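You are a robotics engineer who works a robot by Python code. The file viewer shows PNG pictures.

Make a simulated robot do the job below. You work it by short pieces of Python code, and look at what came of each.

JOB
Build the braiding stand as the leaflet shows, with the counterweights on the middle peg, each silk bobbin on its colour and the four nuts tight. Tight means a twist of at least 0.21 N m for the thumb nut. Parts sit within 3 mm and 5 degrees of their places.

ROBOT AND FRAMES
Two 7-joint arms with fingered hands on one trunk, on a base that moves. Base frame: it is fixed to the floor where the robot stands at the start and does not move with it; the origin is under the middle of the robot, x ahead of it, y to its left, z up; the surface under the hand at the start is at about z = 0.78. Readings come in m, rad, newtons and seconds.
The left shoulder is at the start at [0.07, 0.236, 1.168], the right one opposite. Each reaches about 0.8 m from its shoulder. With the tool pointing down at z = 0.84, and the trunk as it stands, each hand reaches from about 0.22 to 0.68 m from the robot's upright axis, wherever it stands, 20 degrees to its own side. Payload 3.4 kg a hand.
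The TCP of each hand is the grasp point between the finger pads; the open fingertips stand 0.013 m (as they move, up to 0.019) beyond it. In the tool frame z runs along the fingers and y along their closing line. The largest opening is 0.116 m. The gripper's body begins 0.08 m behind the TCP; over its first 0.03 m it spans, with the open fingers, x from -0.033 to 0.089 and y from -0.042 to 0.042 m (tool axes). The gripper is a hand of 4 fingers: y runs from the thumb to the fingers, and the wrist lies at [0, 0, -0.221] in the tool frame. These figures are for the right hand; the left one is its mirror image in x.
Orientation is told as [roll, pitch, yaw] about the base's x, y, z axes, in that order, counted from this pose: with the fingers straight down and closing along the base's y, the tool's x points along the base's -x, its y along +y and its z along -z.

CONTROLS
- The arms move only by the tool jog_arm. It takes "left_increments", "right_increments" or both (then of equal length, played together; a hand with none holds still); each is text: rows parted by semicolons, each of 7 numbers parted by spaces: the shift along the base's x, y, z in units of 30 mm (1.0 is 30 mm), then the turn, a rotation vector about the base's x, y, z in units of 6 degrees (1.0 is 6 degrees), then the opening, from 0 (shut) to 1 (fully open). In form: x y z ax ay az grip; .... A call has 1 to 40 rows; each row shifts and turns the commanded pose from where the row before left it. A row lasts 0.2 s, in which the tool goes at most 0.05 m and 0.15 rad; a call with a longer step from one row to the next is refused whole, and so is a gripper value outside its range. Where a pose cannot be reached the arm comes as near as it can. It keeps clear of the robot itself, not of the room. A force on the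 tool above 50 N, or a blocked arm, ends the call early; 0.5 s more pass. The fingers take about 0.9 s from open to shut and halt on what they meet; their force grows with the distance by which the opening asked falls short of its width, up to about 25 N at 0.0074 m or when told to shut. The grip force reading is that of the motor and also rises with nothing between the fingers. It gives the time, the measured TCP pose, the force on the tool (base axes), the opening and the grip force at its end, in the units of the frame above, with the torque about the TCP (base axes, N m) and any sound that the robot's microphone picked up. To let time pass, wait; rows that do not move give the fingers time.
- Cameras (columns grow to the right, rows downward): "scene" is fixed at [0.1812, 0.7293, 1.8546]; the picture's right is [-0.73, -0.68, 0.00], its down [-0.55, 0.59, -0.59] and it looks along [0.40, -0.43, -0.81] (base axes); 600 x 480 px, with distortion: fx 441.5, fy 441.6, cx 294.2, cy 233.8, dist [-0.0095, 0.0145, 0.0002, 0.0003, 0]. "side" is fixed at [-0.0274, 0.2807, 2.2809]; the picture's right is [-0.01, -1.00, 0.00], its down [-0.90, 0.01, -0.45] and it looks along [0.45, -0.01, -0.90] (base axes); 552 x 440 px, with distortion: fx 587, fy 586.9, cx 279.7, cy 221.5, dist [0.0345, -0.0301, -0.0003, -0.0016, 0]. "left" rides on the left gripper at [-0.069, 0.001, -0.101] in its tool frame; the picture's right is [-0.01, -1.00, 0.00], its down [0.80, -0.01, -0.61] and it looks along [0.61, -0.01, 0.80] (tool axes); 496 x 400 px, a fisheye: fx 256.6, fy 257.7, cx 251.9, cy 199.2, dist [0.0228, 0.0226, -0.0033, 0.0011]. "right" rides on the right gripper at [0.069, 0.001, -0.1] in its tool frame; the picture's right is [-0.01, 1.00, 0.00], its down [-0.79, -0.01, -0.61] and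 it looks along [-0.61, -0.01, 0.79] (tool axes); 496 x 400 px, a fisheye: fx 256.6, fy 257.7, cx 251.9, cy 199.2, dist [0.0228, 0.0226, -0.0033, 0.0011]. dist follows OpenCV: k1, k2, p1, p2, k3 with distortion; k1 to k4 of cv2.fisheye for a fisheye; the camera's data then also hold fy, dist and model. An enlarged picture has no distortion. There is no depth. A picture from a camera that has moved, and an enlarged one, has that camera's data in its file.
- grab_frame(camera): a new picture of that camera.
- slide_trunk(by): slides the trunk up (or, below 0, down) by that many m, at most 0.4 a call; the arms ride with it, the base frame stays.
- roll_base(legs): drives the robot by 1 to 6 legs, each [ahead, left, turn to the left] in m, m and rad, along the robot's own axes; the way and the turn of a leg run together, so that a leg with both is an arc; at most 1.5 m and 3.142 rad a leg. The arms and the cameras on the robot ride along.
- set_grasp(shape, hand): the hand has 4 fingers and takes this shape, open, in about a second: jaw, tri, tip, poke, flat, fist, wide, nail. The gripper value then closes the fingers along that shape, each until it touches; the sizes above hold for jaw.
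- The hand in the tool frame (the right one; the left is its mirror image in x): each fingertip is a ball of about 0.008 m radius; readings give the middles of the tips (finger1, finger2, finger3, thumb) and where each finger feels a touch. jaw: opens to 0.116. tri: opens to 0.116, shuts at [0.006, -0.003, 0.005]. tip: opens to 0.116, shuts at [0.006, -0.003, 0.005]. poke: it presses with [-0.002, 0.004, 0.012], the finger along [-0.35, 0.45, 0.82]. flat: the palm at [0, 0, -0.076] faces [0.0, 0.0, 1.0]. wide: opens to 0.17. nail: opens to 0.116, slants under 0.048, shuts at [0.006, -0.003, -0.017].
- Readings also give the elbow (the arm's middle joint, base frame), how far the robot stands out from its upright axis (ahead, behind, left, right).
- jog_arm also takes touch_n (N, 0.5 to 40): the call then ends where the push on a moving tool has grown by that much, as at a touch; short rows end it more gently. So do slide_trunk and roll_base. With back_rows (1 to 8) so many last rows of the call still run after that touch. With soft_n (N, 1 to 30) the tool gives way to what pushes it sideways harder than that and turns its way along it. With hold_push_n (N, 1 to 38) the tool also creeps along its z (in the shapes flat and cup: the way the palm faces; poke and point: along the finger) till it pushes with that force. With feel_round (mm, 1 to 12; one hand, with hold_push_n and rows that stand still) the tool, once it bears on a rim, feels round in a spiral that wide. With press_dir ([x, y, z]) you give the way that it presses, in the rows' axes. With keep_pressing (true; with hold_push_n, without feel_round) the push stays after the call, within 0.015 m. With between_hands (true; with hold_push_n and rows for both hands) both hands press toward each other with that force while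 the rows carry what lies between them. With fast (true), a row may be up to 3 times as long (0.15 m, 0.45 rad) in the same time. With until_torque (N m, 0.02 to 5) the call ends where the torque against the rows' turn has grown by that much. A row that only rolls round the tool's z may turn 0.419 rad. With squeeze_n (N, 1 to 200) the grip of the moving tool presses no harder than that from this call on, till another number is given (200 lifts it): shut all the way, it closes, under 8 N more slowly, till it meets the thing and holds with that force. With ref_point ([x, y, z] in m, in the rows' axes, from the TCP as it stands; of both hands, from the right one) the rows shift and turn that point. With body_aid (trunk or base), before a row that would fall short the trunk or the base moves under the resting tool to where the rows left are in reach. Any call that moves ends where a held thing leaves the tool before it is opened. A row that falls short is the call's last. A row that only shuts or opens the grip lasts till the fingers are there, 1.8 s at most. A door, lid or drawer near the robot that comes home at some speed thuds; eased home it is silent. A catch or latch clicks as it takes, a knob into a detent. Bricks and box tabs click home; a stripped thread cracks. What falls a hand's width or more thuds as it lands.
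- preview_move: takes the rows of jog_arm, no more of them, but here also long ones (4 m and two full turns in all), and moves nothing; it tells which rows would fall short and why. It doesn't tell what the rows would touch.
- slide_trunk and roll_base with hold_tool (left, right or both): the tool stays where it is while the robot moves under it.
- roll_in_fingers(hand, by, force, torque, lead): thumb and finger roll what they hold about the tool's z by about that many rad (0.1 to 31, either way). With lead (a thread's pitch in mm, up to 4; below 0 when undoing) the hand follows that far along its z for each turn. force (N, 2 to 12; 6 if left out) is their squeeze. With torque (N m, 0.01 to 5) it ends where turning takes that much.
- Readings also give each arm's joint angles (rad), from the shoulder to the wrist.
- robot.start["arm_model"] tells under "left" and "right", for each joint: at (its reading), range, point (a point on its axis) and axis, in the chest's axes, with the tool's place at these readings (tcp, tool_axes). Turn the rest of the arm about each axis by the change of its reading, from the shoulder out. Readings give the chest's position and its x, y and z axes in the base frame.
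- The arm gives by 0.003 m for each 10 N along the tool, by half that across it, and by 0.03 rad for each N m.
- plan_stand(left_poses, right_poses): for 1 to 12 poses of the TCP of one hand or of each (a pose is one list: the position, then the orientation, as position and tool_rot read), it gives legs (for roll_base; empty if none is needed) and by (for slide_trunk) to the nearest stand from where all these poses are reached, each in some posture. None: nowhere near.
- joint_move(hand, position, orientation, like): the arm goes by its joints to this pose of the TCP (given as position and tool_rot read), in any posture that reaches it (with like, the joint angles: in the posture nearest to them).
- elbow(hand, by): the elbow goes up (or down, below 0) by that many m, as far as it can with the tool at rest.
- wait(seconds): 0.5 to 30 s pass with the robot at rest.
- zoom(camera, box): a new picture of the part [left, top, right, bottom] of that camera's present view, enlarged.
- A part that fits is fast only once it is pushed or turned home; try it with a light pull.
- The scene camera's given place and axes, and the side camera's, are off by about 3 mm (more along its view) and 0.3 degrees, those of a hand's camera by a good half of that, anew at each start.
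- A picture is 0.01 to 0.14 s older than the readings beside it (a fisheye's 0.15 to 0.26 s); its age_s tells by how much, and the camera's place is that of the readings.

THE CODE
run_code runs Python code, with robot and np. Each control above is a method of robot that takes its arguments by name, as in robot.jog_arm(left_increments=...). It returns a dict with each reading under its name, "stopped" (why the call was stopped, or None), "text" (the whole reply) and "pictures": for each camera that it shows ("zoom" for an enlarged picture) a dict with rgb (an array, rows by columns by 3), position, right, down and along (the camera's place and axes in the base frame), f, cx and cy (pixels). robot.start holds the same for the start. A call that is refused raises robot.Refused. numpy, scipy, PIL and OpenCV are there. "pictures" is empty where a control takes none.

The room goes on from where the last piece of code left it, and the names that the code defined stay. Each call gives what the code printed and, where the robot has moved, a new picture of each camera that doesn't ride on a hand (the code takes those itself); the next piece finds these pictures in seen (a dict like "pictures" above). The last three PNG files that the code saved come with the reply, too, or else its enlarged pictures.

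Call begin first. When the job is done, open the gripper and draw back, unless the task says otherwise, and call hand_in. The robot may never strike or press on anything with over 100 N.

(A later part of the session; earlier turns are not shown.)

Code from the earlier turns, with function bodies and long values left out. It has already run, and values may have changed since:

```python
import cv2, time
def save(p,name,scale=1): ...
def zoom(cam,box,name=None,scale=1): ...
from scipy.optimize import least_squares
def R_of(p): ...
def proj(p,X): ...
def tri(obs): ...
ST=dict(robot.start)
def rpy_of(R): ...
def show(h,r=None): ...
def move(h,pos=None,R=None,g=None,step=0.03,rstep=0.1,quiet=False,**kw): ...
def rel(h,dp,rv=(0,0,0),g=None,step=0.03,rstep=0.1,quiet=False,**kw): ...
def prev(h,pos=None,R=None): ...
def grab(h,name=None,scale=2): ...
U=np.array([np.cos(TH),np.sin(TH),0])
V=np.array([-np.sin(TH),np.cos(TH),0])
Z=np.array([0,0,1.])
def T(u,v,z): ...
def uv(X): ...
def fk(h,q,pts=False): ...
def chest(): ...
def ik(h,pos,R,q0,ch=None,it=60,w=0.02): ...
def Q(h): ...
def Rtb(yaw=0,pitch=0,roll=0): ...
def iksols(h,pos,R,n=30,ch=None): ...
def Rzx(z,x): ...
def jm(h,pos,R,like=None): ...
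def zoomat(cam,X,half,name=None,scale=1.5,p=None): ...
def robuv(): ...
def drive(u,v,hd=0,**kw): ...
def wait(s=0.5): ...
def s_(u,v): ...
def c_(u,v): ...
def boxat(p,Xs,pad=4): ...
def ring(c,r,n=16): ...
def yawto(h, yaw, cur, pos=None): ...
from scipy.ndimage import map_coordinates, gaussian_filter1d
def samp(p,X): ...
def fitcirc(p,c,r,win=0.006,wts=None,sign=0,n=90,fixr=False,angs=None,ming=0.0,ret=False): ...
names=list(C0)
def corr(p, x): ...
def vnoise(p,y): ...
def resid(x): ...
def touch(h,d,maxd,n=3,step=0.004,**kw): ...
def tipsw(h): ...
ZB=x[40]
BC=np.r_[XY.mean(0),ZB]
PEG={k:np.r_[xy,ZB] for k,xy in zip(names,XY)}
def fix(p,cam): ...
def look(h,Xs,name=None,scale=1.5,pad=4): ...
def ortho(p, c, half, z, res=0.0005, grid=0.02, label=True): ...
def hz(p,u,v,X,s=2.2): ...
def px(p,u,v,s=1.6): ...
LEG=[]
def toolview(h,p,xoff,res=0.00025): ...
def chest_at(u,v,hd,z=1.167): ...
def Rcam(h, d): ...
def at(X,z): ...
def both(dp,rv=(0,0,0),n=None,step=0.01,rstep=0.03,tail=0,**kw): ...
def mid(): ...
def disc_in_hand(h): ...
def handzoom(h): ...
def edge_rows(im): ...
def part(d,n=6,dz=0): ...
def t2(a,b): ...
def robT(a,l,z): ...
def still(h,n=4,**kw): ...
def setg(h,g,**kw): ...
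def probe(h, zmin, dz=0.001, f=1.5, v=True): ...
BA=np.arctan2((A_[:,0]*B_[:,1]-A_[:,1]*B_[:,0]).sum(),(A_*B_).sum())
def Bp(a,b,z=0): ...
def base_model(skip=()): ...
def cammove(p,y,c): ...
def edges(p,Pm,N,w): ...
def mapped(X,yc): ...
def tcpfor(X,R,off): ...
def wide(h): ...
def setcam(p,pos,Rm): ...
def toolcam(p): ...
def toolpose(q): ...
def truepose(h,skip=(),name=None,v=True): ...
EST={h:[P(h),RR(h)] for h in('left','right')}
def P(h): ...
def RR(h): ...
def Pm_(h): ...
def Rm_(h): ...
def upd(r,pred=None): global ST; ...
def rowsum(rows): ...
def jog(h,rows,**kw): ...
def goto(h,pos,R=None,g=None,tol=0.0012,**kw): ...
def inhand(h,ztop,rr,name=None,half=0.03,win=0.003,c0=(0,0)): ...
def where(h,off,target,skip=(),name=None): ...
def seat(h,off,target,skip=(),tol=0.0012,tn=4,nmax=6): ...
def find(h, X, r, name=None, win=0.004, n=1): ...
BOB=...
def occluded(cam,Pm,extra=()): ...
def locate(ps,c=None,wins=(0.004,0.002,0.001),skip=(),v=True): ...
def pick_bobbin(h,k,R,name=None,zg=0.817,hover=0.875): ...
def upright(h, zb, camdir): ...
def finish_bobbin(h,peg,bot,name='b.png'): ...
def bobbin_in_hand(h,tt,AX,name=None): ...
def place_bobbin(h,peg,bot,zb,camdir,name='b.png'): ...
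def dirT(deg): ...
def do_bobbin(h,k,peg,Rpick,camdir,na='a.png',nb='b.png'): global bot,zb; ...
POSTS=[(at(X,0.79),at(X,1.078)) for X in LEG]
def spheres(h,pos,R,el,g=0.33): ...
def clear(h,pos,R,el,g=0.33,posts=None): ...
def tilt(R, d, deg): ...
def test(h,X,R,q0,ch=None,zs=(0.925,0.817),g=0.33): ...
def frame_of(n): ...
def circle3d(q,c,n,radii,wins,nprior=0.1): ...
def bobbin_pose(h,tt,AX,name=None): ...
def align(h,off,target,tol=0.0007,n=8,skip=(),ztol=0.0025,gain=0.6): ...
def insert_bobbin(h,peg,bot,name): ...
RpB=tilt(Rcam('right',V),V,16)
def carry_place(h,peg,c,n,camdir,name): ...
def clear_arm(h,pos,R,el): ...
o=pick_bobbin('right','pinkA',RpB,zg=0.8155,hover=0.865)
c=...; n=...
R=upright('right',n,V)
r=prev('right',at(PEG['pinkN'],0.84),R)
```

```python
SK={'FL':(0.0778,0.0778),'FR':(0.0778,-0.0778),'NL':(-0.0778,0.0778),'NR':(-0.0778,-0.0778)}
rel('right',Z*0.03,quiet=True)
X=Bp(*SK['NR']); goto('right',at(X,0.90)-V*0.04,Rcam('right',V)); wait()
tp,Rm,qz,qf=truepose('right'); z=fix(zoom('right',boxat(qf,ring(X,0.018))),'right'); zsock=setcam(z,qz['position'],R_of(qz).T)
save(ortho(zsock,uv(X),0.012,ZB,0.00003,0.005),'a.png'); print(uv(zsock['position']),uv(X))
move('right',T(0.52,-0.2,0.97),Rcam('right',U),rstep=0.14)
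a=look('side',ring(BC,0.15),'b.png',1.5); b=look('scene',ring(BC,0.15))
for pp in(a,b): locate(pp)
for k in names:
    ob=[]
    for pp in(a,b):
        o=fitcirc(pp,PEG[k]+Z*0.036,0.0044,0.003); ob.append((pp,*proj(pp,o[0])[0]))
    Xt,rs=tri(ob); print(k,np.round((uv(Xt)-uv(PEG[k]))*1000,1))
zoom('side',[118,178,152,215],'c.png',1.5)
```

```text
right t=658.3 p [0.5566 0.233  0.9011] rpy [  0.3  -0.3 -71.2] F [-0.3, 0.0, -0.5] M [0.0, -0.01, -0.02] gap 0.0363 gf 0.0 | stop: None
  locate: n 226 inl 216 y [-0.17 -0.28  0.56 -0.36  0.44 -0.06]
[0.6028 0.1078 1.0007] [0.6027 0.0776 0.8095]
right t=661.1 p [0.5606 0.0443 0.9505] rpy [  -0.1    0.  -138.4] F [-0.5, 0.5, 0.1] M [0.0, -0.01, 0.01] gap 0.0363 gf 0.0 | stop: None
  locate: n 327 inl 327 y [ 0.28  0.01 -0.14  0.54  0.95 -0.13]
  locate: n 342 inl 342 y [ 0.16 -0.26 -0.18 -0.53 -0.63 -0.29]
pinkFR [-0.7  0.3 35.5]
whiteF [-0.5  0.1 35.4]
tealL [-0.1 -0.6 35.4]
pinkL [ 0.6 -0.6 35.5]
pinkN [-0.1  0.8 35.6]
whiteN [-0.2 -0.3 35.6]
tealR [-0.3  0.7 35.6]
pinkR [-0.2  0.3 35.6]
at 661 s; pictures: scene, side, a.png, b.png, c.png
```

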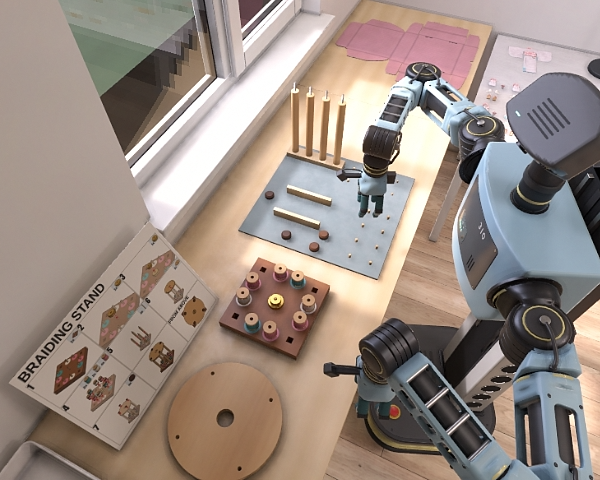

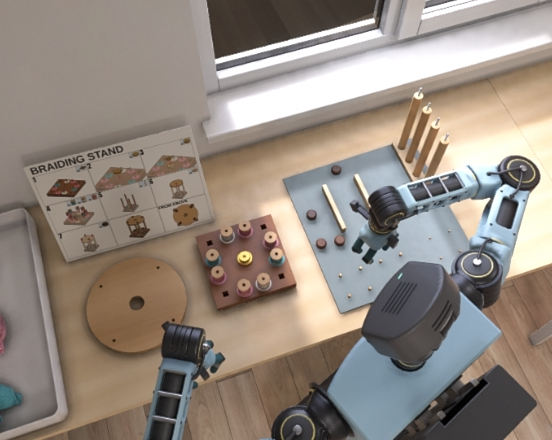

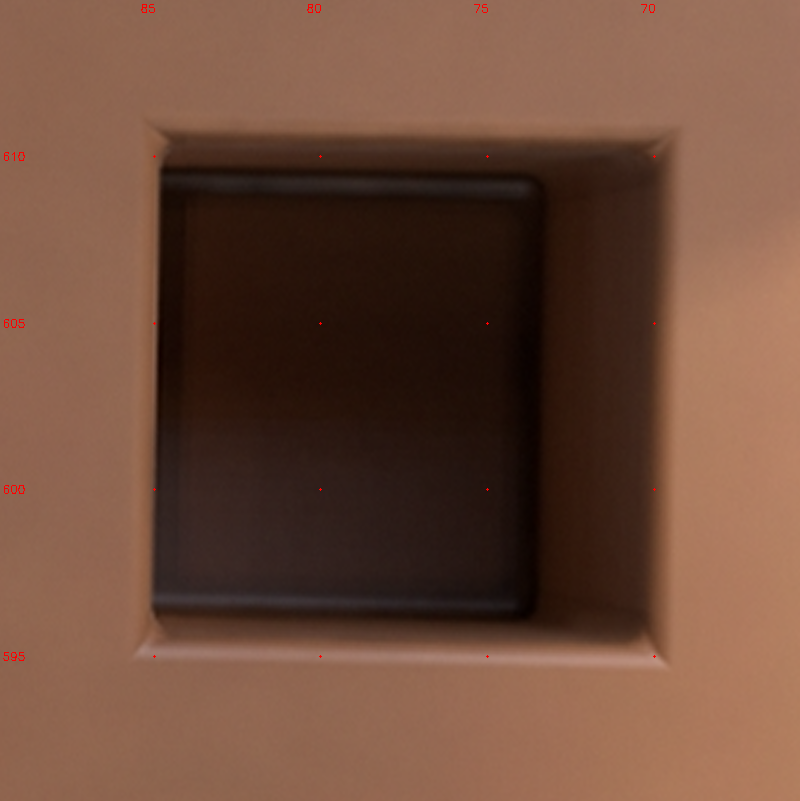

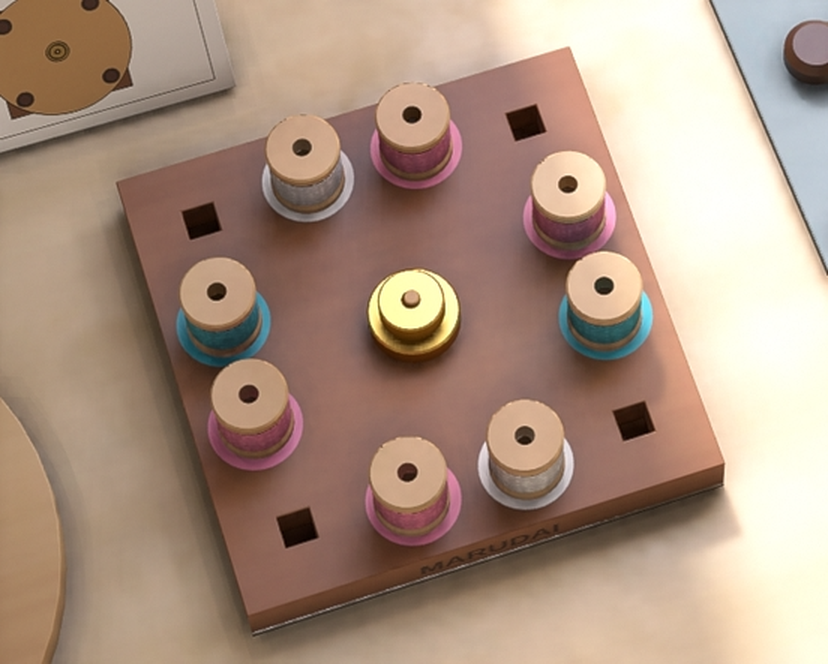

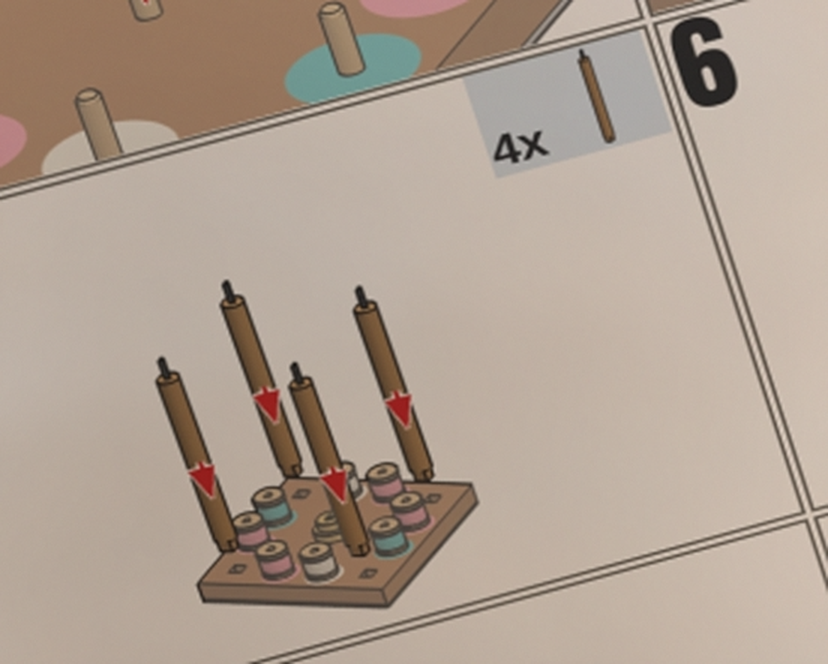

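```python
move('right',T(0.58,-0.15,0.99),None); print(Q('right'))
drive(0.0,-0.1,0); drive(-0.02,-0.2,0)
def Rside(psi=0): return Rzx(dirT(psi),Z)    # right hand, camera on top
ZG=0.945
for s in iksols('right',T(0.52,-0.3,1.02),Rside(0),40)[:14]: print('%.2f %.2f'%s[:2],np.round(s[2],2),uv(s[3]))
print(Q('right'),uv(P('right')))
```

```text
right t=662.1 p [0.5954 0.0472 0.9921] rpy [  -0.1   -0.2 -138.7] F [0.9, -0.1, 0.1] M [0.02, -0.01, 0.0] gap 0.0363 gf 0.1 | stop: None
[ 1.319  1.251 -1.114  2.386 -1.463  1.775 -0.478]
robot [-0.0042 -0.1012  0.1368] None
robot [-0.021  -0.198  -0.0351] None
6.46 0.33 [ 0.46  0.6  -1.    2.18  2.42  1.21 -0.3 ] [ 0.17   -0.569   0.9558]
6.65 0.13 [ 1.34  0.7  -1.86  2.18  2.73  1.56  0.24] [ 0.2682 -0.5916  1.1038]
6.92 0.33 [ 0.25  0.45 -0.8   2.18  2.36  1.06 -0.47] [ 0.1331 -0.5369  0.9224]
8.19 0.33 [ 0.    0.16 -0.56  2.18  2.31  0.81 -0.77] [ 0.0753 -0.4635  0.8918]
8.25 0.01 [ 1.18  0.73 -1.71  2.18 -0.48 -1.51 -3.  ] [ 0.2551 -0.5964  1.0765]
8.26 0.01 [ 1.2   0.73 -1.72  2.18 -0.47 -1.52 -2.99] [ 0.2564 -0.5961  1.0792]
8.26 0.01 [ 1.2   0.73 -1.72  2.18 -0.47 -1.52 -2.99] [ 0.2565 -0.5961  1.0792]
8.26 0.04 [ 1.23  0.72 -1.76  2.18 -0.46 -1.53 -2.97] [ 0.2594 -0.5952  1.085 ]
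8.60 0.19 [ 1.46  0.67 -1.98  2.18 -0.35 -1.59 -2.82] [ 0.2779 -0.5847  1.1268]
8.83 0.33 [-0.09  0.   -0.48  2.18  2.33  0.69 -0.93] [ 0.0516 -0.4227  0.8895]
8.84 0.04 [ 0.64  0.67 -1.18  2.18 -0.67 -1.3   2.96] [ 0.1967 -0.5853  0.9862]
8.91 0.00 [ 0.71  0.69 -1.24  2.18 -0.64 -1.34  3.  ] [ 0.2052 -0.5892  0.997 ]
9.03 0.31 [ 0.27  0.47 -0.82  2.18 -0.78 -1.08  2.69] [ 0.1375 -0.541   0.9257]
9.09 0.33 [ 0.2   0.41 -0.75  2.18 -0.8  -1.02  2.62] [ 0.1229 -0.526   0.9149]
[ 1.318  1.251 -1.114  2.388 -1.464  1.775 -0.476] [ 0.3142 -0.4299  0.9907]
at 666 s; pictures: scene, side
```

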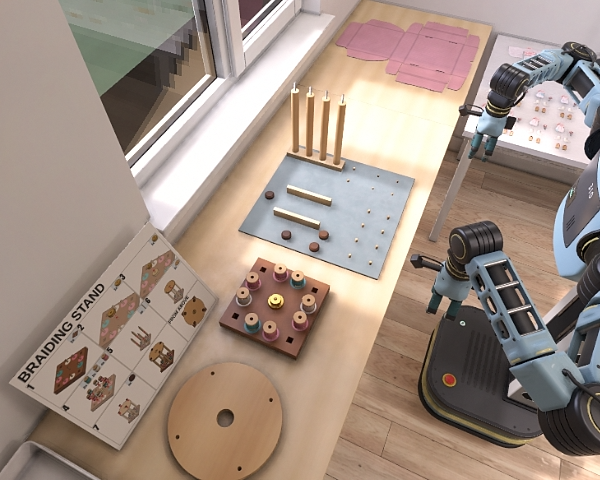

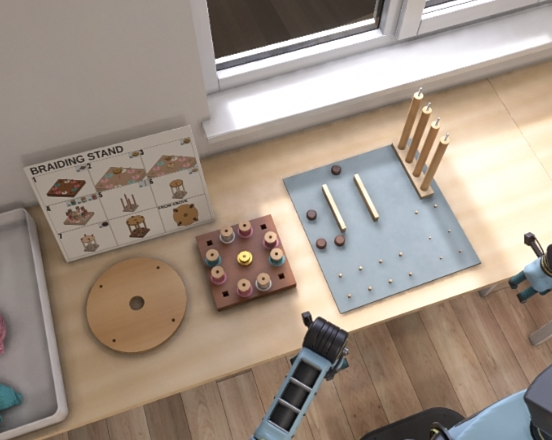

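```python
r=upd(robot.slide_trunk(by=0.1)); print(ST['chest position'])
PSI=45; RS=Rside(PSI)
seed=np.array([0.8,0.6,-1.3,1.7,1.4,0.7,0.0])
def tq(X,st,R=RS,q0=seed):
    q,e,el=ik('right',X,R,q0,chest_at(*st,1.267)); print(np.round(uv(X),2),np.round(q,2),'%.4f'%e,'elbow',uv(el)); return q
for X in LEG: tq(at(X,ZG),(0.19,-0.2,0))
for k in SK: tq(at(Bp(*SK[k]),ZG),(0.16,0.3,0))
tq(T(0.5,-0.35,1.04),(0.19,-0.2,0))
q,e,el=ik('right',T(0.42,-0.40,1.05),RS,seed); print(q,e,uv(el))
```

```text
[0.0481, -0.1917, 1.2641]
[ 0.87 -0.4   0.94] [ 1.04  0.49 -1.89  0.54  0.86  0.97  2.26] 0.0001 elbow [ 0.4749 -0.5396  1.1321]
[ 0.82 -0.4   0.94] [ 1.02  0.76 -1.8   1.02  0.88  0.84  2.04] 0.0001 elbow [ 0.4413 -0.6029  1.1475]
[ 0.77 -0.4   0.94] [ 0.93  0.93 -1.72  1.29  0.89  0.78  1.89] 0.0002 elbow [ 0.4065 -0.6373  1.153 ]
[ 0.72 -0.4   0.94] [ 0.82  1.07 -1.65  1.5   0.91  0.76  1.76] 0.0001 elbow [ 0.3723 -0.6608  1.1583]
[0.76 0.23 0.94] [ 0.91  0.67 -1.65  1.3   1.14  0.59  1.57] 0.0000 elbow [ 0.412  -0.0817  1.1232]
[0.76 0.07 0.94] [ 0.97  0.9  -1.76  1.17  0.85  0.84  2.  ] 0.0000 elbow [ 0.3849 -0.1313  1.1537]
[0.61 0.23 0.94] [ 0.5   0.96 -1.45  1.87  1.3   0.59  1.05] 0.0000 elbow [ 0.3182 -0.1432  1.1111]
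[0.6  0.08 0.94] [ 0.59  1.29 -1.57  1.75  0.91  0.84  1.62] 0.0000 elbow [ 0.2873 -0.1894  1.1808]
[ 0.5  -0.35  1.04] [ 0.23  1.62 -1.45  2.44  1.15  0.82  1.07] 0.0000 elbow [ 0.266  -0.7094  1.2541]
[ 0.5534  1.5415 -1.339   2.1487  1.0295  0.6154  1.5868] 5.015951773397744e-05 [ 0.0747 -0.7064  1.237 ]
at 668 s; pictures: scene, side
```

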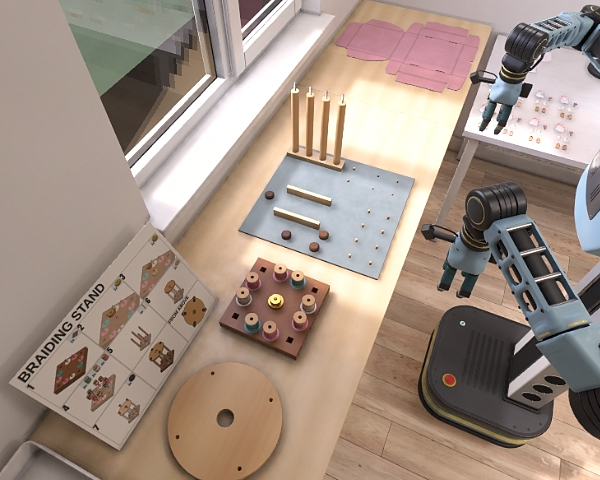

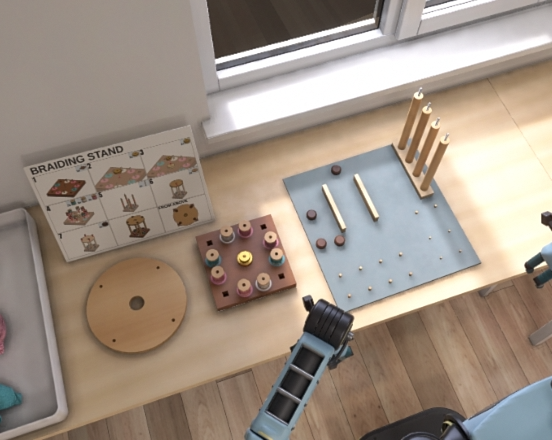

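```python
move('left',robT(0.24,0.34,1.08),Rtb(0),quiet=True); show('left')
jm('right',T(0.42,-0.42,1.05),RS,q); EST['right']=[Pm_('right'),Rm_('right')]
drive(0.16,-0.2,0)
Xl=LEG[3]; zt=RS[:,2]
goto('right',at(Xl,ZG)-zt*0.07,RS,g=0.36); print(Q('right'),uv(ST['right_elbow'])); wait()
grab('right','a.png',2)
```

```text
left t=669.0 p [0.2137 0.2014 1.0928] rpy [ 0.  -0.3 19.1] F [-0.2, 0.2, -0.6] M [0.0, 0.01, 0.02] gap 0.0341 gf 0.0 | stop: None
code70:3: UserWarning: Gimbal lock detected. Setting third angle to zero since it is not possible to uniquely determine all angles.
  jm('right',T(0.42,-0.42,1.05),RS,q); EST['right']=[Pm_('right'),Rm_('right')]
right t=671.9 p [ 0.534  -0.2607  1.0499] rpy [ -62.    89.7 -178.1] F [0.4, -0.1, 0.2] M [-0.01, 0.0, 0.01] gap 0.036 gf 0.0 | stop: None
[ 0.597  1.585 -1.388  2.119  0.962  0.663  1.682] elbow [ 0.0704 -0.7057  1.249 ]
robot [ 0.16   -0.1994  0.1941] None
right t=675.8 p [ 0.7822 -0.2083  0.9467] rpy [-82.6  89.8 161.5] F [0.2, -0.2, -0.1] M [-0.04, -0.02, -0.03] gap 0.0416 gf 0.0 | stop: None
[ 0.611  1.189 -1.417  1.511  0.716  0.808  1.92 ] [ 0.3075 -0.6787  1.1624]
at 676 s; pictures: scene, side, a.png
```

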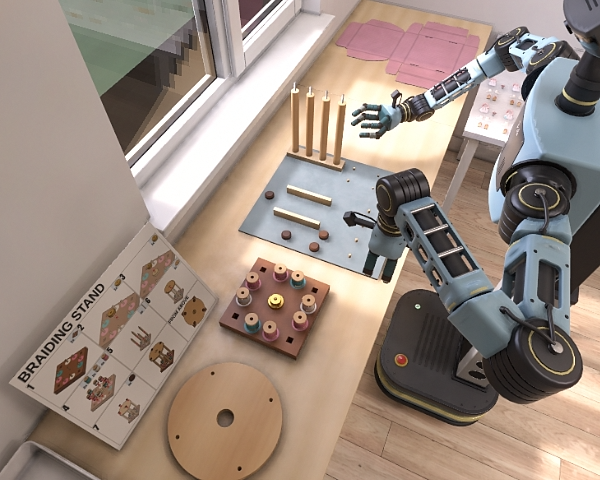

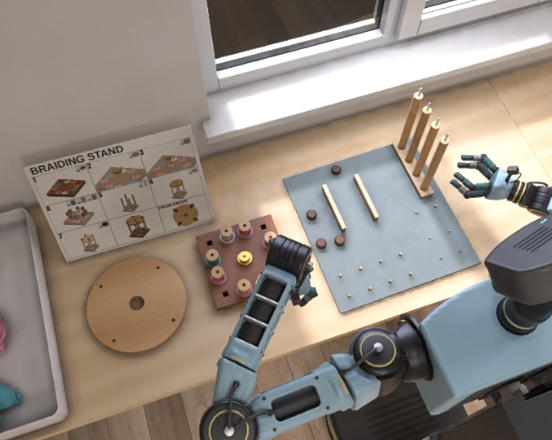

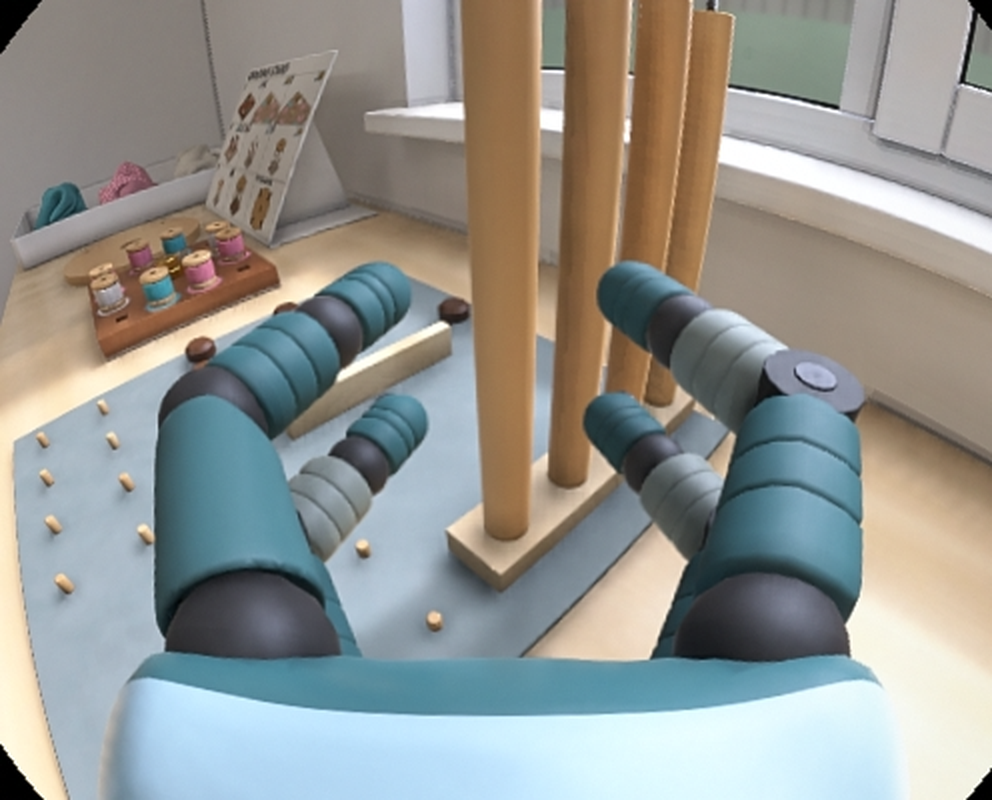

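```python
def legfit(cams,A,B,r=0.012,wins=(0.005,0.002,0.001),ts=None,prior=0.004,v=True,ret=False):
    # A, B: two points on the axis; returns them shifted sideways
    A=np.array(A,float); B=np.array(B,float); A0,B0=A.copy(),B.copy(); F=frame_of(B-A) if abs((B-A)[0])<0.9*np.linalg.norm(B-A) else np.eye(3)[:,[1,2,0]]
    ts=np.linspace(0,1,60) if ts is None else ts; x=np.zeros(4)
    def ab(x): return A0+F[:,:2]@x[:2],B0+F[:,:2]@x[2:]
    for w in wins:
        A,B=ab(x); ax=(B-A)/np.linalg.norm(B-A); obs=[]
        for p in cams:
            C=A+(B-A)*ts[:,None]; d=C[0]-p['position']; d-=ax*(d@ax); D=np.linalg.norm(d); wv=np.cross(ax,d/D); re=r/np.sqrt(1-(r/D)**2)
            for sg in(-1,1):
                N=np.tile(sg*wv,(len(C),1)); rs,g,ok,vv=edges(p,C+N*re,N,w); s=np.linalg.norm(g,axis=2)
                k=s[:,2:-2].argmax(1)+2; i=np.arange(len(k)); y0,y1,y2=s[i,k-1],s[i,k],s[i,k+1]
                e=rs[k]+np.clip(0.5*(y0-y2)/np.minimum(y0-2*y1+y2,-1e-9),-1,1)*(rs[1]-rs[0])
                ins,_=samp(p,C+N*r*0.6); wood=(ins[:,0]>ins[:,1]*1.08)&(ins[:,1]>ins[:,2]*1.08)
                good=ok&(y1>8)&wood&(k>2)&(k<38)
                E=C[good]+N[good]*(re+e[good])[:,None]; dd=E-p['position']; obs.append((p['position'],dd/np.linalg.norm(dd,axis=1)[:,None],sg*wv,E,p))
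        def f(x):
            A,B=ab(x); ax=(B-A)/np.linalg.norm(B-A); o=[]
            for c,dd,wv,_,_ in obs:
                n=np.cross(dd,ax); n/=np.linalg.norm(n,axis=1)[:,None]; n*=np.sign(n@wv)[:,None]; o.append(((c-A)@n.T-r)/0.0002)
            return np.concatenate(o)
        def ff(x):
            rr=f(x); sc=max(1,w/0.001); return np.r_[np.sign(rr)*sc*np.sqrt(np.log1p((rr/sc)**2)),x/prior*3]
        x=least_squares(ff,x,x_scale=0.001).x
    rr=f(x)
    if v: print('  legfit n',[len(o[1]) for o in obs],'inl',(np.abs(rr)<1.5).sum(),'x',np.round(x*1000,2))
    return ab(x)+((obs,) if ret else ())
def leg_in_hand(name=None,A=(0.07,0,0.004),B=(-0.10,0,0.004)):
    z=toolcam(fix(zoom('right',[130,2,370,330]),'right'))
    A,B,obs=legfit([z],A,B,ts=np.linspace(0,1,90),ret=True); print('  leg in tool: top',A*1000,'low',B*1000)
    if name:
        im=cv2.resize(z['rgb'],None,fx=1.5,fy=1.5,interpolation=cv2.INTER_CUBIC)
        for o in obs:
            for a in proj(z,o[3]): cv2.circle(im,(int((a[0]+.5)*1.5),int((a[1]+.5)*1.5)),1,(255,0,0),-1)
        save(im,name)
    return A,B
goto('right',at(Xl,ZG)-zt*0.004,RS,step=0.008,touch_n=4); wait()
A,B=leg_in_hand('a.png')
```

```text
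right t=679.4 p [ 0.8133 -0.1478  0.9441] rpy [ -43.3   89.8 -159.3] F [0.7, -0.2, -0.1] M [0.04, 0.0, -0.02] gap 0.0416 gf 0.0 | stop: None
  legfit n [90, 90] inl 161 x [-0.13 -1.86  0.29 -1.36]
  leg in tool: top [70.     -0.1312  2.1398] low [-100.        0.2886    2.6409]
at 680 s; pictures: scene, side, a.png
```

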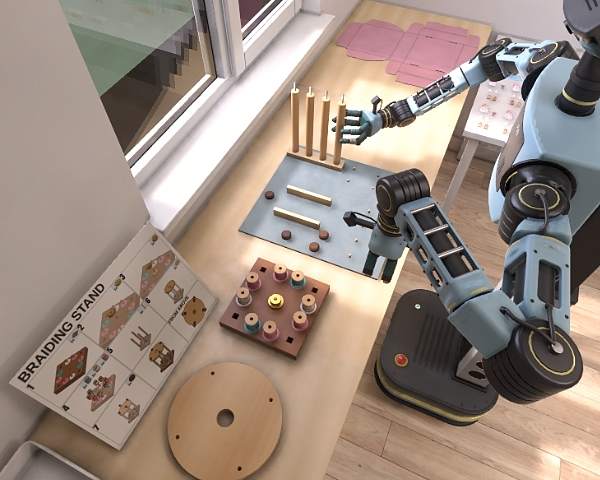

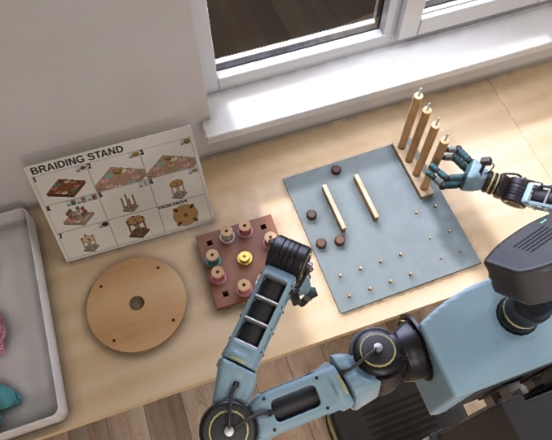

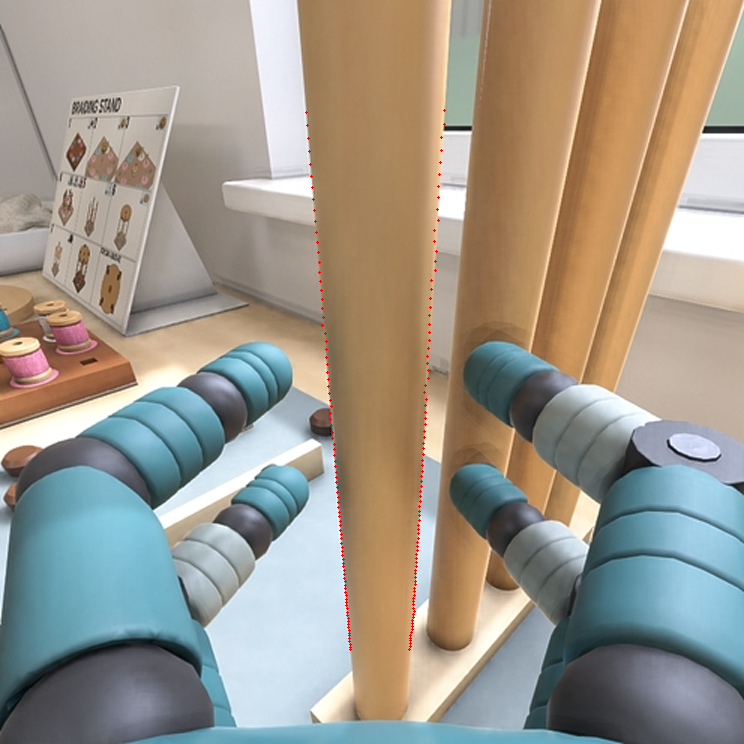

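```python
rel('right',-zt*0.001,quiet=True)
setg('right',0.0,squeeze_n=20); F=still('right'); show('right'); print(F,ST.get('right_touch'),ST['right_fingertips'])
A,B=leg_in_hand()
for i in range(3):
    r=rel('right',Z*0.008,step=0.004,touch_n=8); print(still('right'))
    if r['stopped']: break
A,B=leg_in_hand()
look('scene',ring(at(Xl,0.815),0.04),'a.png',1.3)
```

```text
right t=683.3 p [ 0.8128 -0.1507  0.9431] rpy [ -25.8   89.8 -142. ] F [-0.4, 0.0, 0.1] M [-0.02, -0.03, 0.0] gap 0.018 gf 19.8 | stop: None
[ 0.36 -0.27  0.12] [[0.0191, 0.0124, 0.0042], [-0.0193, 0.0127, 0.0044], [-0.0186, -0.0108, 0.0027], [0.0189, -0.011, 0.0035]] [[0.0186, 0.0179, 0.0047], [-0.0194, 0.0172, 0.0055], [-0.0194, -0.0163, 0.004], [0.0188, -0.0152, 0.0042]]
  legfit n [90, 90] inl 155 x [ 1.84 -3.42  0.17 -0.83]
  leg in tool: top [70.      1.8402  0.5801] low [-100.        0.1655    3.168 ]
right t=684.3 p [ 0.8133 -0.1501  0.9511] rpy [ -19.    89.9 -135.2] F [0.5, 0.0, -1.3] M [0.03, -0.07, 0.01] gap 0.0177 gf 20.4 | stop: None
[ 0.29 -0.05 -0.99]
right t=686.2 p [ 0.8126 -0.1489  0.9592] rpy [ -47.3   89.8 -163.4] F [-0.4, 0.1, -1.3] M [0.02, 0.0, 0.01] gap 0.0177 gf 19.8 | stop: None
[-0.03 -0.07 -0.76]
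right t=688.2 p [ 0.8121 -0.1488  0.9687] rpy [ -45.4   89.7 -161.5] F [0.5, 0.0, -0.2] M [-0.04, -0.01, 0.03] gap 0.018 gf 20.1 | stop: None
[ 0.02  0.18 -0.97]
  legfit n [89, 90] inl 162 x [ 1.55 -3.55  0.06 -1.61]
  leg in tool: top [70.      1.5488  0.4509] low [-100.        0.0577    2.3874]
at 689 s; pictures: scene, side, a.png
```

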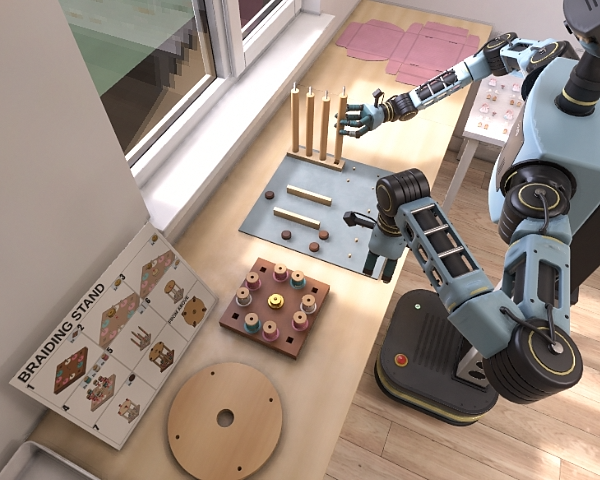

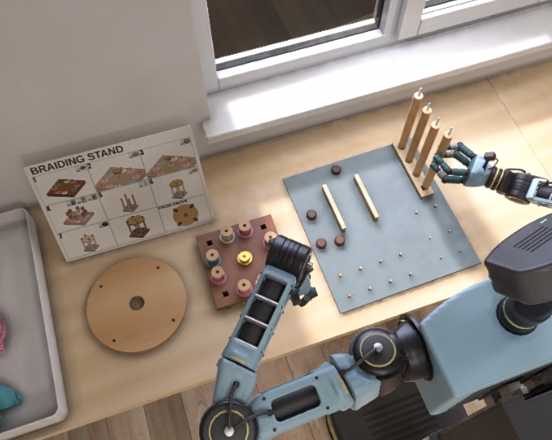

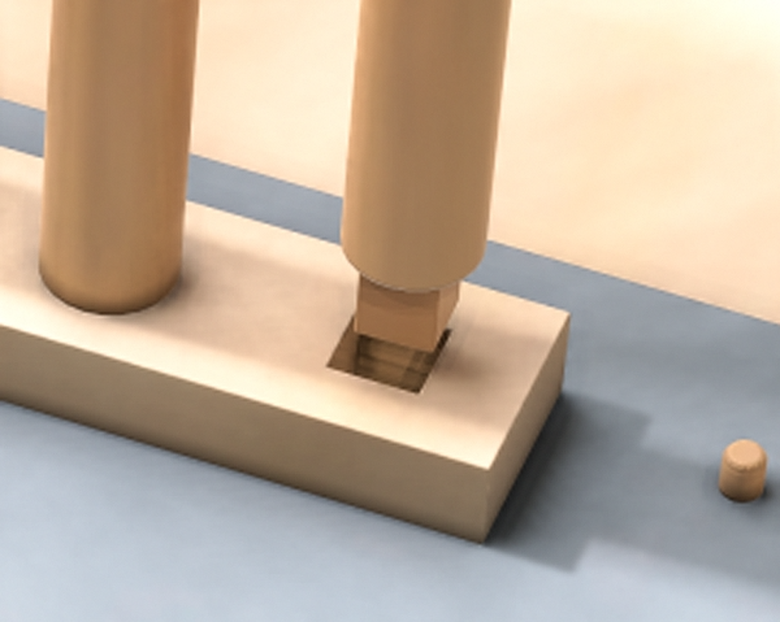

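```python
XSH=-(0.9435-0.806)
def legpt(A,B,x): return A+(B-A)*(x-A[0])/(B[0]-A[0])
rel('right',Z*0.06-zt*0.04,step=0.015,quiet=True)
move('right',T(0.52,-0.42,1.03),RS,step=0.02); print(Q('right'))
drive(0.15,0.30,0)
X=Bp(*SK['FL'])
A,B=leg_in_hand()
def Rleg(A,B,psi):
    ax=(A-B)/np.linalg.norm(A-B); zz=np.array([0,0,1.]); zz-=ax*(zz@ax); zz/=np.linalg.norm(zz)
    return Rside(psi)@np.stack([ax,np.cross(zz,ax),zz],1).T
R=Rleg(A,B,PSI); sh=legpt(A,B,XSH)
move('right',tcpfor(at(X,0.89),R,sh),R,step=0.02)
goto('right',tcpfor(at(X,ZB+0.026),R,sh),R,step=0.01); wait(); print(Q('right'),uv(ST['right_elbow']))
grab('right','a.png',2); look('scene',ring(at(X,0.825),0.035),'b.png',1.3); look('side',ring(at(X,0.825),0.035),'c.png',1.3)
```

```text
right t=692.9 p [ 0.6293 -0.23    1.0293] rpy [176.8  89.8  60.8] F [0.4, 0.0, -1.3] M [0.0, 0.03, -0.06] gap 0.0176 gf 20.2 | stop: None
[ 0.41   1.698 -1.471  2.234  0.974  0.86   1.478]
robot [0.1515 0.3213 0.0222] None
  legfit n [90, 90] inl 154 x [ 1.78 -3.83 -0.71 -4.57]
  leg in tool: top [70.      1.7786  0.1697] low [-100.       -0.7148   -0.5749]
right t=699.7 p [0.6426 0.466  1.0282] rpy [ 89.6  88.8 -26. ] F [-0.1, 0.3, -0.4] M [0.0, 0.02, 0.0] gap 0.0172 gf 20.5 | stop: None
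right t=701.5 p [0.6447 0.4675 0.972 ] rpy [ 94.1  88.9 -21.8] F [0.1, -0.3, -1.5] M [-0.02, 0.0, 0.0] gap 0.0172 gf 19.9 | stop: None
[ 0.801  0.768 -1.398  1.4    0.88   0.457  1.723] [ 0.3803 -0.0759  1.1189]
at 702 s; pictures: scene, side, a.png, b.png, c.png
```

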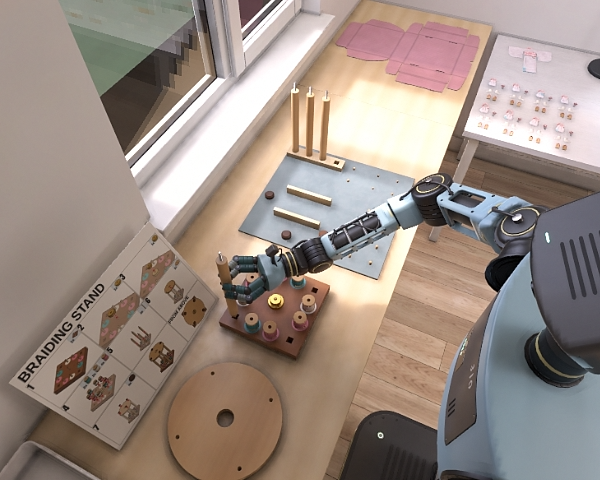

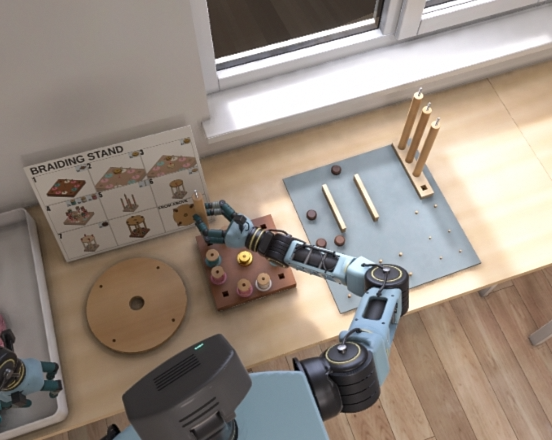

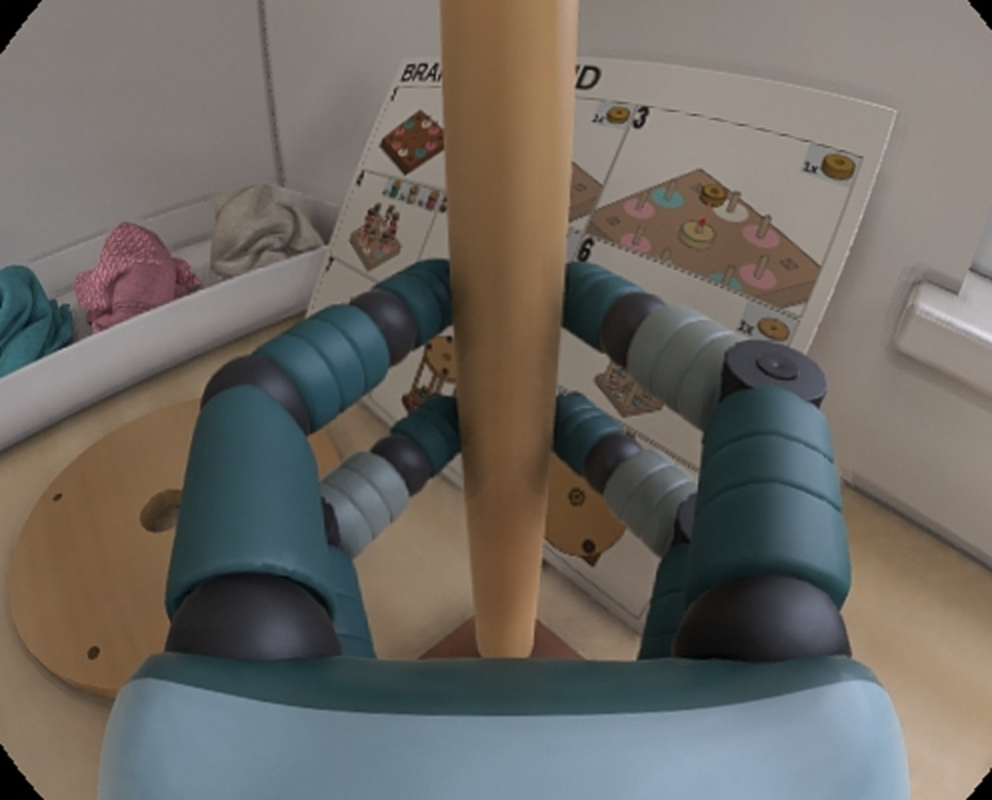

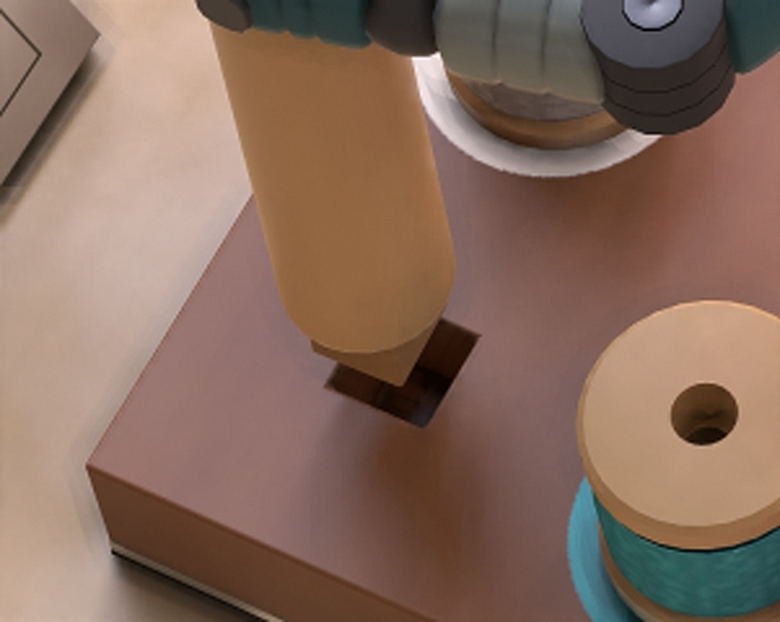

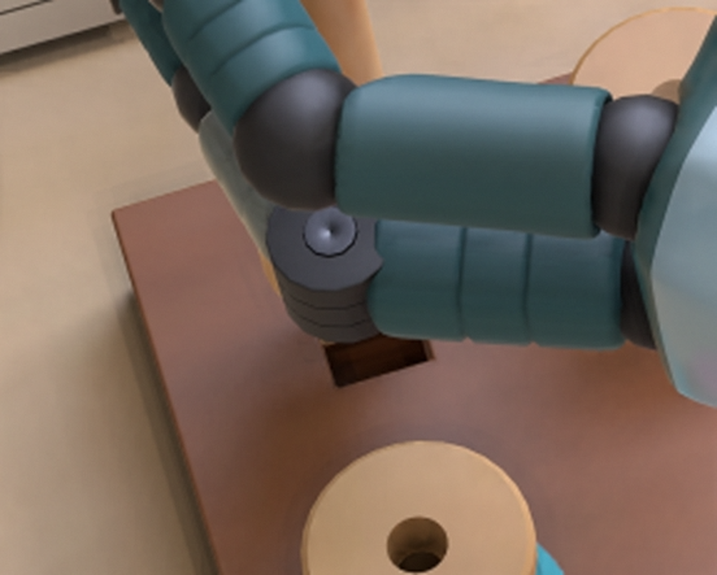

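```python
YC={'side':locate(a,v=False),'scene':locate(b,v=False)}
def fixedlook(cam,Xs,name=None,scale=1.3):
    p=look(cam,Xs,name,scale); return cammove(p,*YC[cam])
def imgedges(p,X,Tn,w,pol=None):
    c=proj(p,X); t=proj(p,X+Tn*1e-4)-c; t/=np.linalg.norm(t,axis=1)[:,None]; n=np.stack([t[:,1],-t[:,0]],1)
    s=np.linspace(-w,w,int(max(21,4*w+1))); q=c[:,None,:]+n[:,None,:]*s[None,:,None]; H,W=p['rgb'].shape[:2]
    v=np.stack([map_coordinates(p['rgb'][...,k].astype(float),[q[...,1],q[...,0]],order=1,mode='nearest') for k in range(3)],-1)
    g=np.linalg.norm(gaussian_filter1d(v,max(1,0.7/(s[1]-s[0])),axis=1,order=1,mode='nearest'),axis=2)/(s[1]-s[0])
    k=g[:,2:-2].argmax(1)+2; i=np.arange(len(k)); y0,y1,y2=g[i,k-1],g[i,k],g[i,k+1]
    e=s[k]+np.clip(0.5*(y0-y2)/np.minimum(y0-2*y1+y2,-1e-9),-1,1)*(s[1]-s[0])
    good=(y1>2.0)&(k>2)&(k<len(s)-3)&(c[:,0]>w)&(c[:,0]<W-w)&(c[:,1]>w)&(c[:,1]<H-w)
    return c+n*e[:,None],n,good
TEN={'half':0.007,'len':0.015}
def tenon_model(p,x,ax,hi=0.03):
    # x: shoulder centre (3), yaw, tenon length, half width
    S=x[:3]; e1=np.array([np.cos(x[3]),np.sin(x[3]),0]); e1-=ax*(e1@ax); e1/=np.linalg.norm(e1); e2=np.cross(ax,e1)
    d=p['position']-S; dh=d-ax*(d@ax); D=np.linalg.norm(dh); dh/=D; wv=np.cross(ax,dh); X=[];Tn=[];K=[]
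    s_=0.012/D
    for sg in(-1,1):
        for t in np.linspace(0.002,hi,20): X.append(S+ax*t+0.012*(sg*wv*np.sqrt(1-s_*s_)+dh*s_)); Tn.append(ax); K.append(0)
    for an in np.radians(np.linspace(-75,75,30)):
        X.append(S+0.012*(dh*np.cos(an)+wv*np.sin(an))); Tn.append(-dh*np.sin(an)+wv*np.cos(an)); K.append(1)
    for n,t in[(e1,e2),(-e1,e2),(e2,e1),(-e2,e1)]:
        for s in np.linspace(-0.85,0.85,14): X.append(S-ax*x[4]+x[5]*(n+t*s)); Tn.append(t); K.append(2 if n@dh>0.15 else -1)
    X=np.array(X); K=np.array(K)
    # hidden by the shoulder?
    dd=p['position']-X; tt=((S-X)@ax)/(dd@ax); Y=X+dd*tt[:,None]; K[(K==2)&(np.linalg.norm(Y-S,axis=1)<0.0128)]=-1
    return X,np.array(Tn),K
def tenonfit(cams,x0,ax,sig,extra=None,wins=(10,5,3,2),name=None,hi=0.03):
    x=np.array(x0,float); x0=x.copy()
    for w in wins:
        obs=[]
        for p in cams:
            X,Tn,K=tenon_model(p,x,ax,hi); mmpx=np.linalg.norm(p['position']-x[:3])/p['f']
            E,n,good=imgedges(p,X,Tn,max(2.5,w*0.00035/mmpx)); obs.append((p,E,n,good&(K>=0),mmpx))
        def f(x): return np.concatenate([((proj(p,tenon_model(p,x,ax,hi)[0])-E)*n).sum(1)[g]*mm/0.00015 for p,E,n,g,mm in obs])
        def ff(x):
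            r=f(x); sc=max(1,w/2); return np.r_[np.sign(r)*sc*np.sqrt(np.log1p((r/sc)**2))*0.5,(x-x0)/sig,extra(x) if extra else []]
        x=least_squares(ff,x,x_scale=[.001,.001,.001,.05,.001,.001]).x
    r=f(x)
    if name:
        ims=[]
        for p,E,n,g,mm in obs:
            im=cv2.resize(p['rgb'],None,fx=1.5,fy=1.5,interpolation=cv2.INTER_CUBIC); X,_,K=tenon_model(p,x,ax,hi)
            for q in proj(p,X[K>=0]): cv2.circle(im,(int((q[0]+.5)*1.5),int((q[1]+.5)*1.5)),1,(255,0,0),-1)
            for sk in SK.values():
                for q in proj(p,[Bp(sk[0]+i*0.0076,sk[1]+j*0.0076) for i in(-1,1) for j in(-1,1)]):
                    if abs(q).max()<3000: cv2.circle(im,(int((q[0]+.5)*1.5),int((q[1]+.5)*1.5)),2,(0,255,0),-1)
            ims.append(cv2.resize(im,(int(im.shape[1]*720/im.shape[0]),720)))
        save(np.hstack(ims),name)
    return x,np.mean(np.abs(r)<2)
A,B=leg_in_hand(); sh=legpt(A,B,XSH); ax=RR('right')@((A-B)/np.linalg.norm(A-B)); S0=P('right')+RR('right')@sh
ps=fixedlook('scene',ring(at(X,0.83),0.03))
x0=np.r_[S0,BA,0.015,0.007]
xs,fr=tenonfit([ps],x0,ax,np.array([.001,.001,.001,.1,.002,.0003]),name='a.png')
print((uv(S0)-uv(X))*1000,(uv(xs[:3])-uv(X))*1000,np.degrees(xs[3]-BA),xs[4:]*1000,fr,ax)
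```

```text
legfit n [90, 90] inl 155 x [ 1.12 -4.94 -0.38 -3.83]
  leg in tool: top [70.      1.1211 -0.9436] low [-100.       -0.3833    0.1718]
[ 1.6005  0.585  25.7011] [ 1.9689  0.381  25.692 ] 1.600988920621091 [16.0955  7.1236] 0.956989247311828 [-0.0108 -0.0058  0.9999]
at 702 s; pictures: a.png
```

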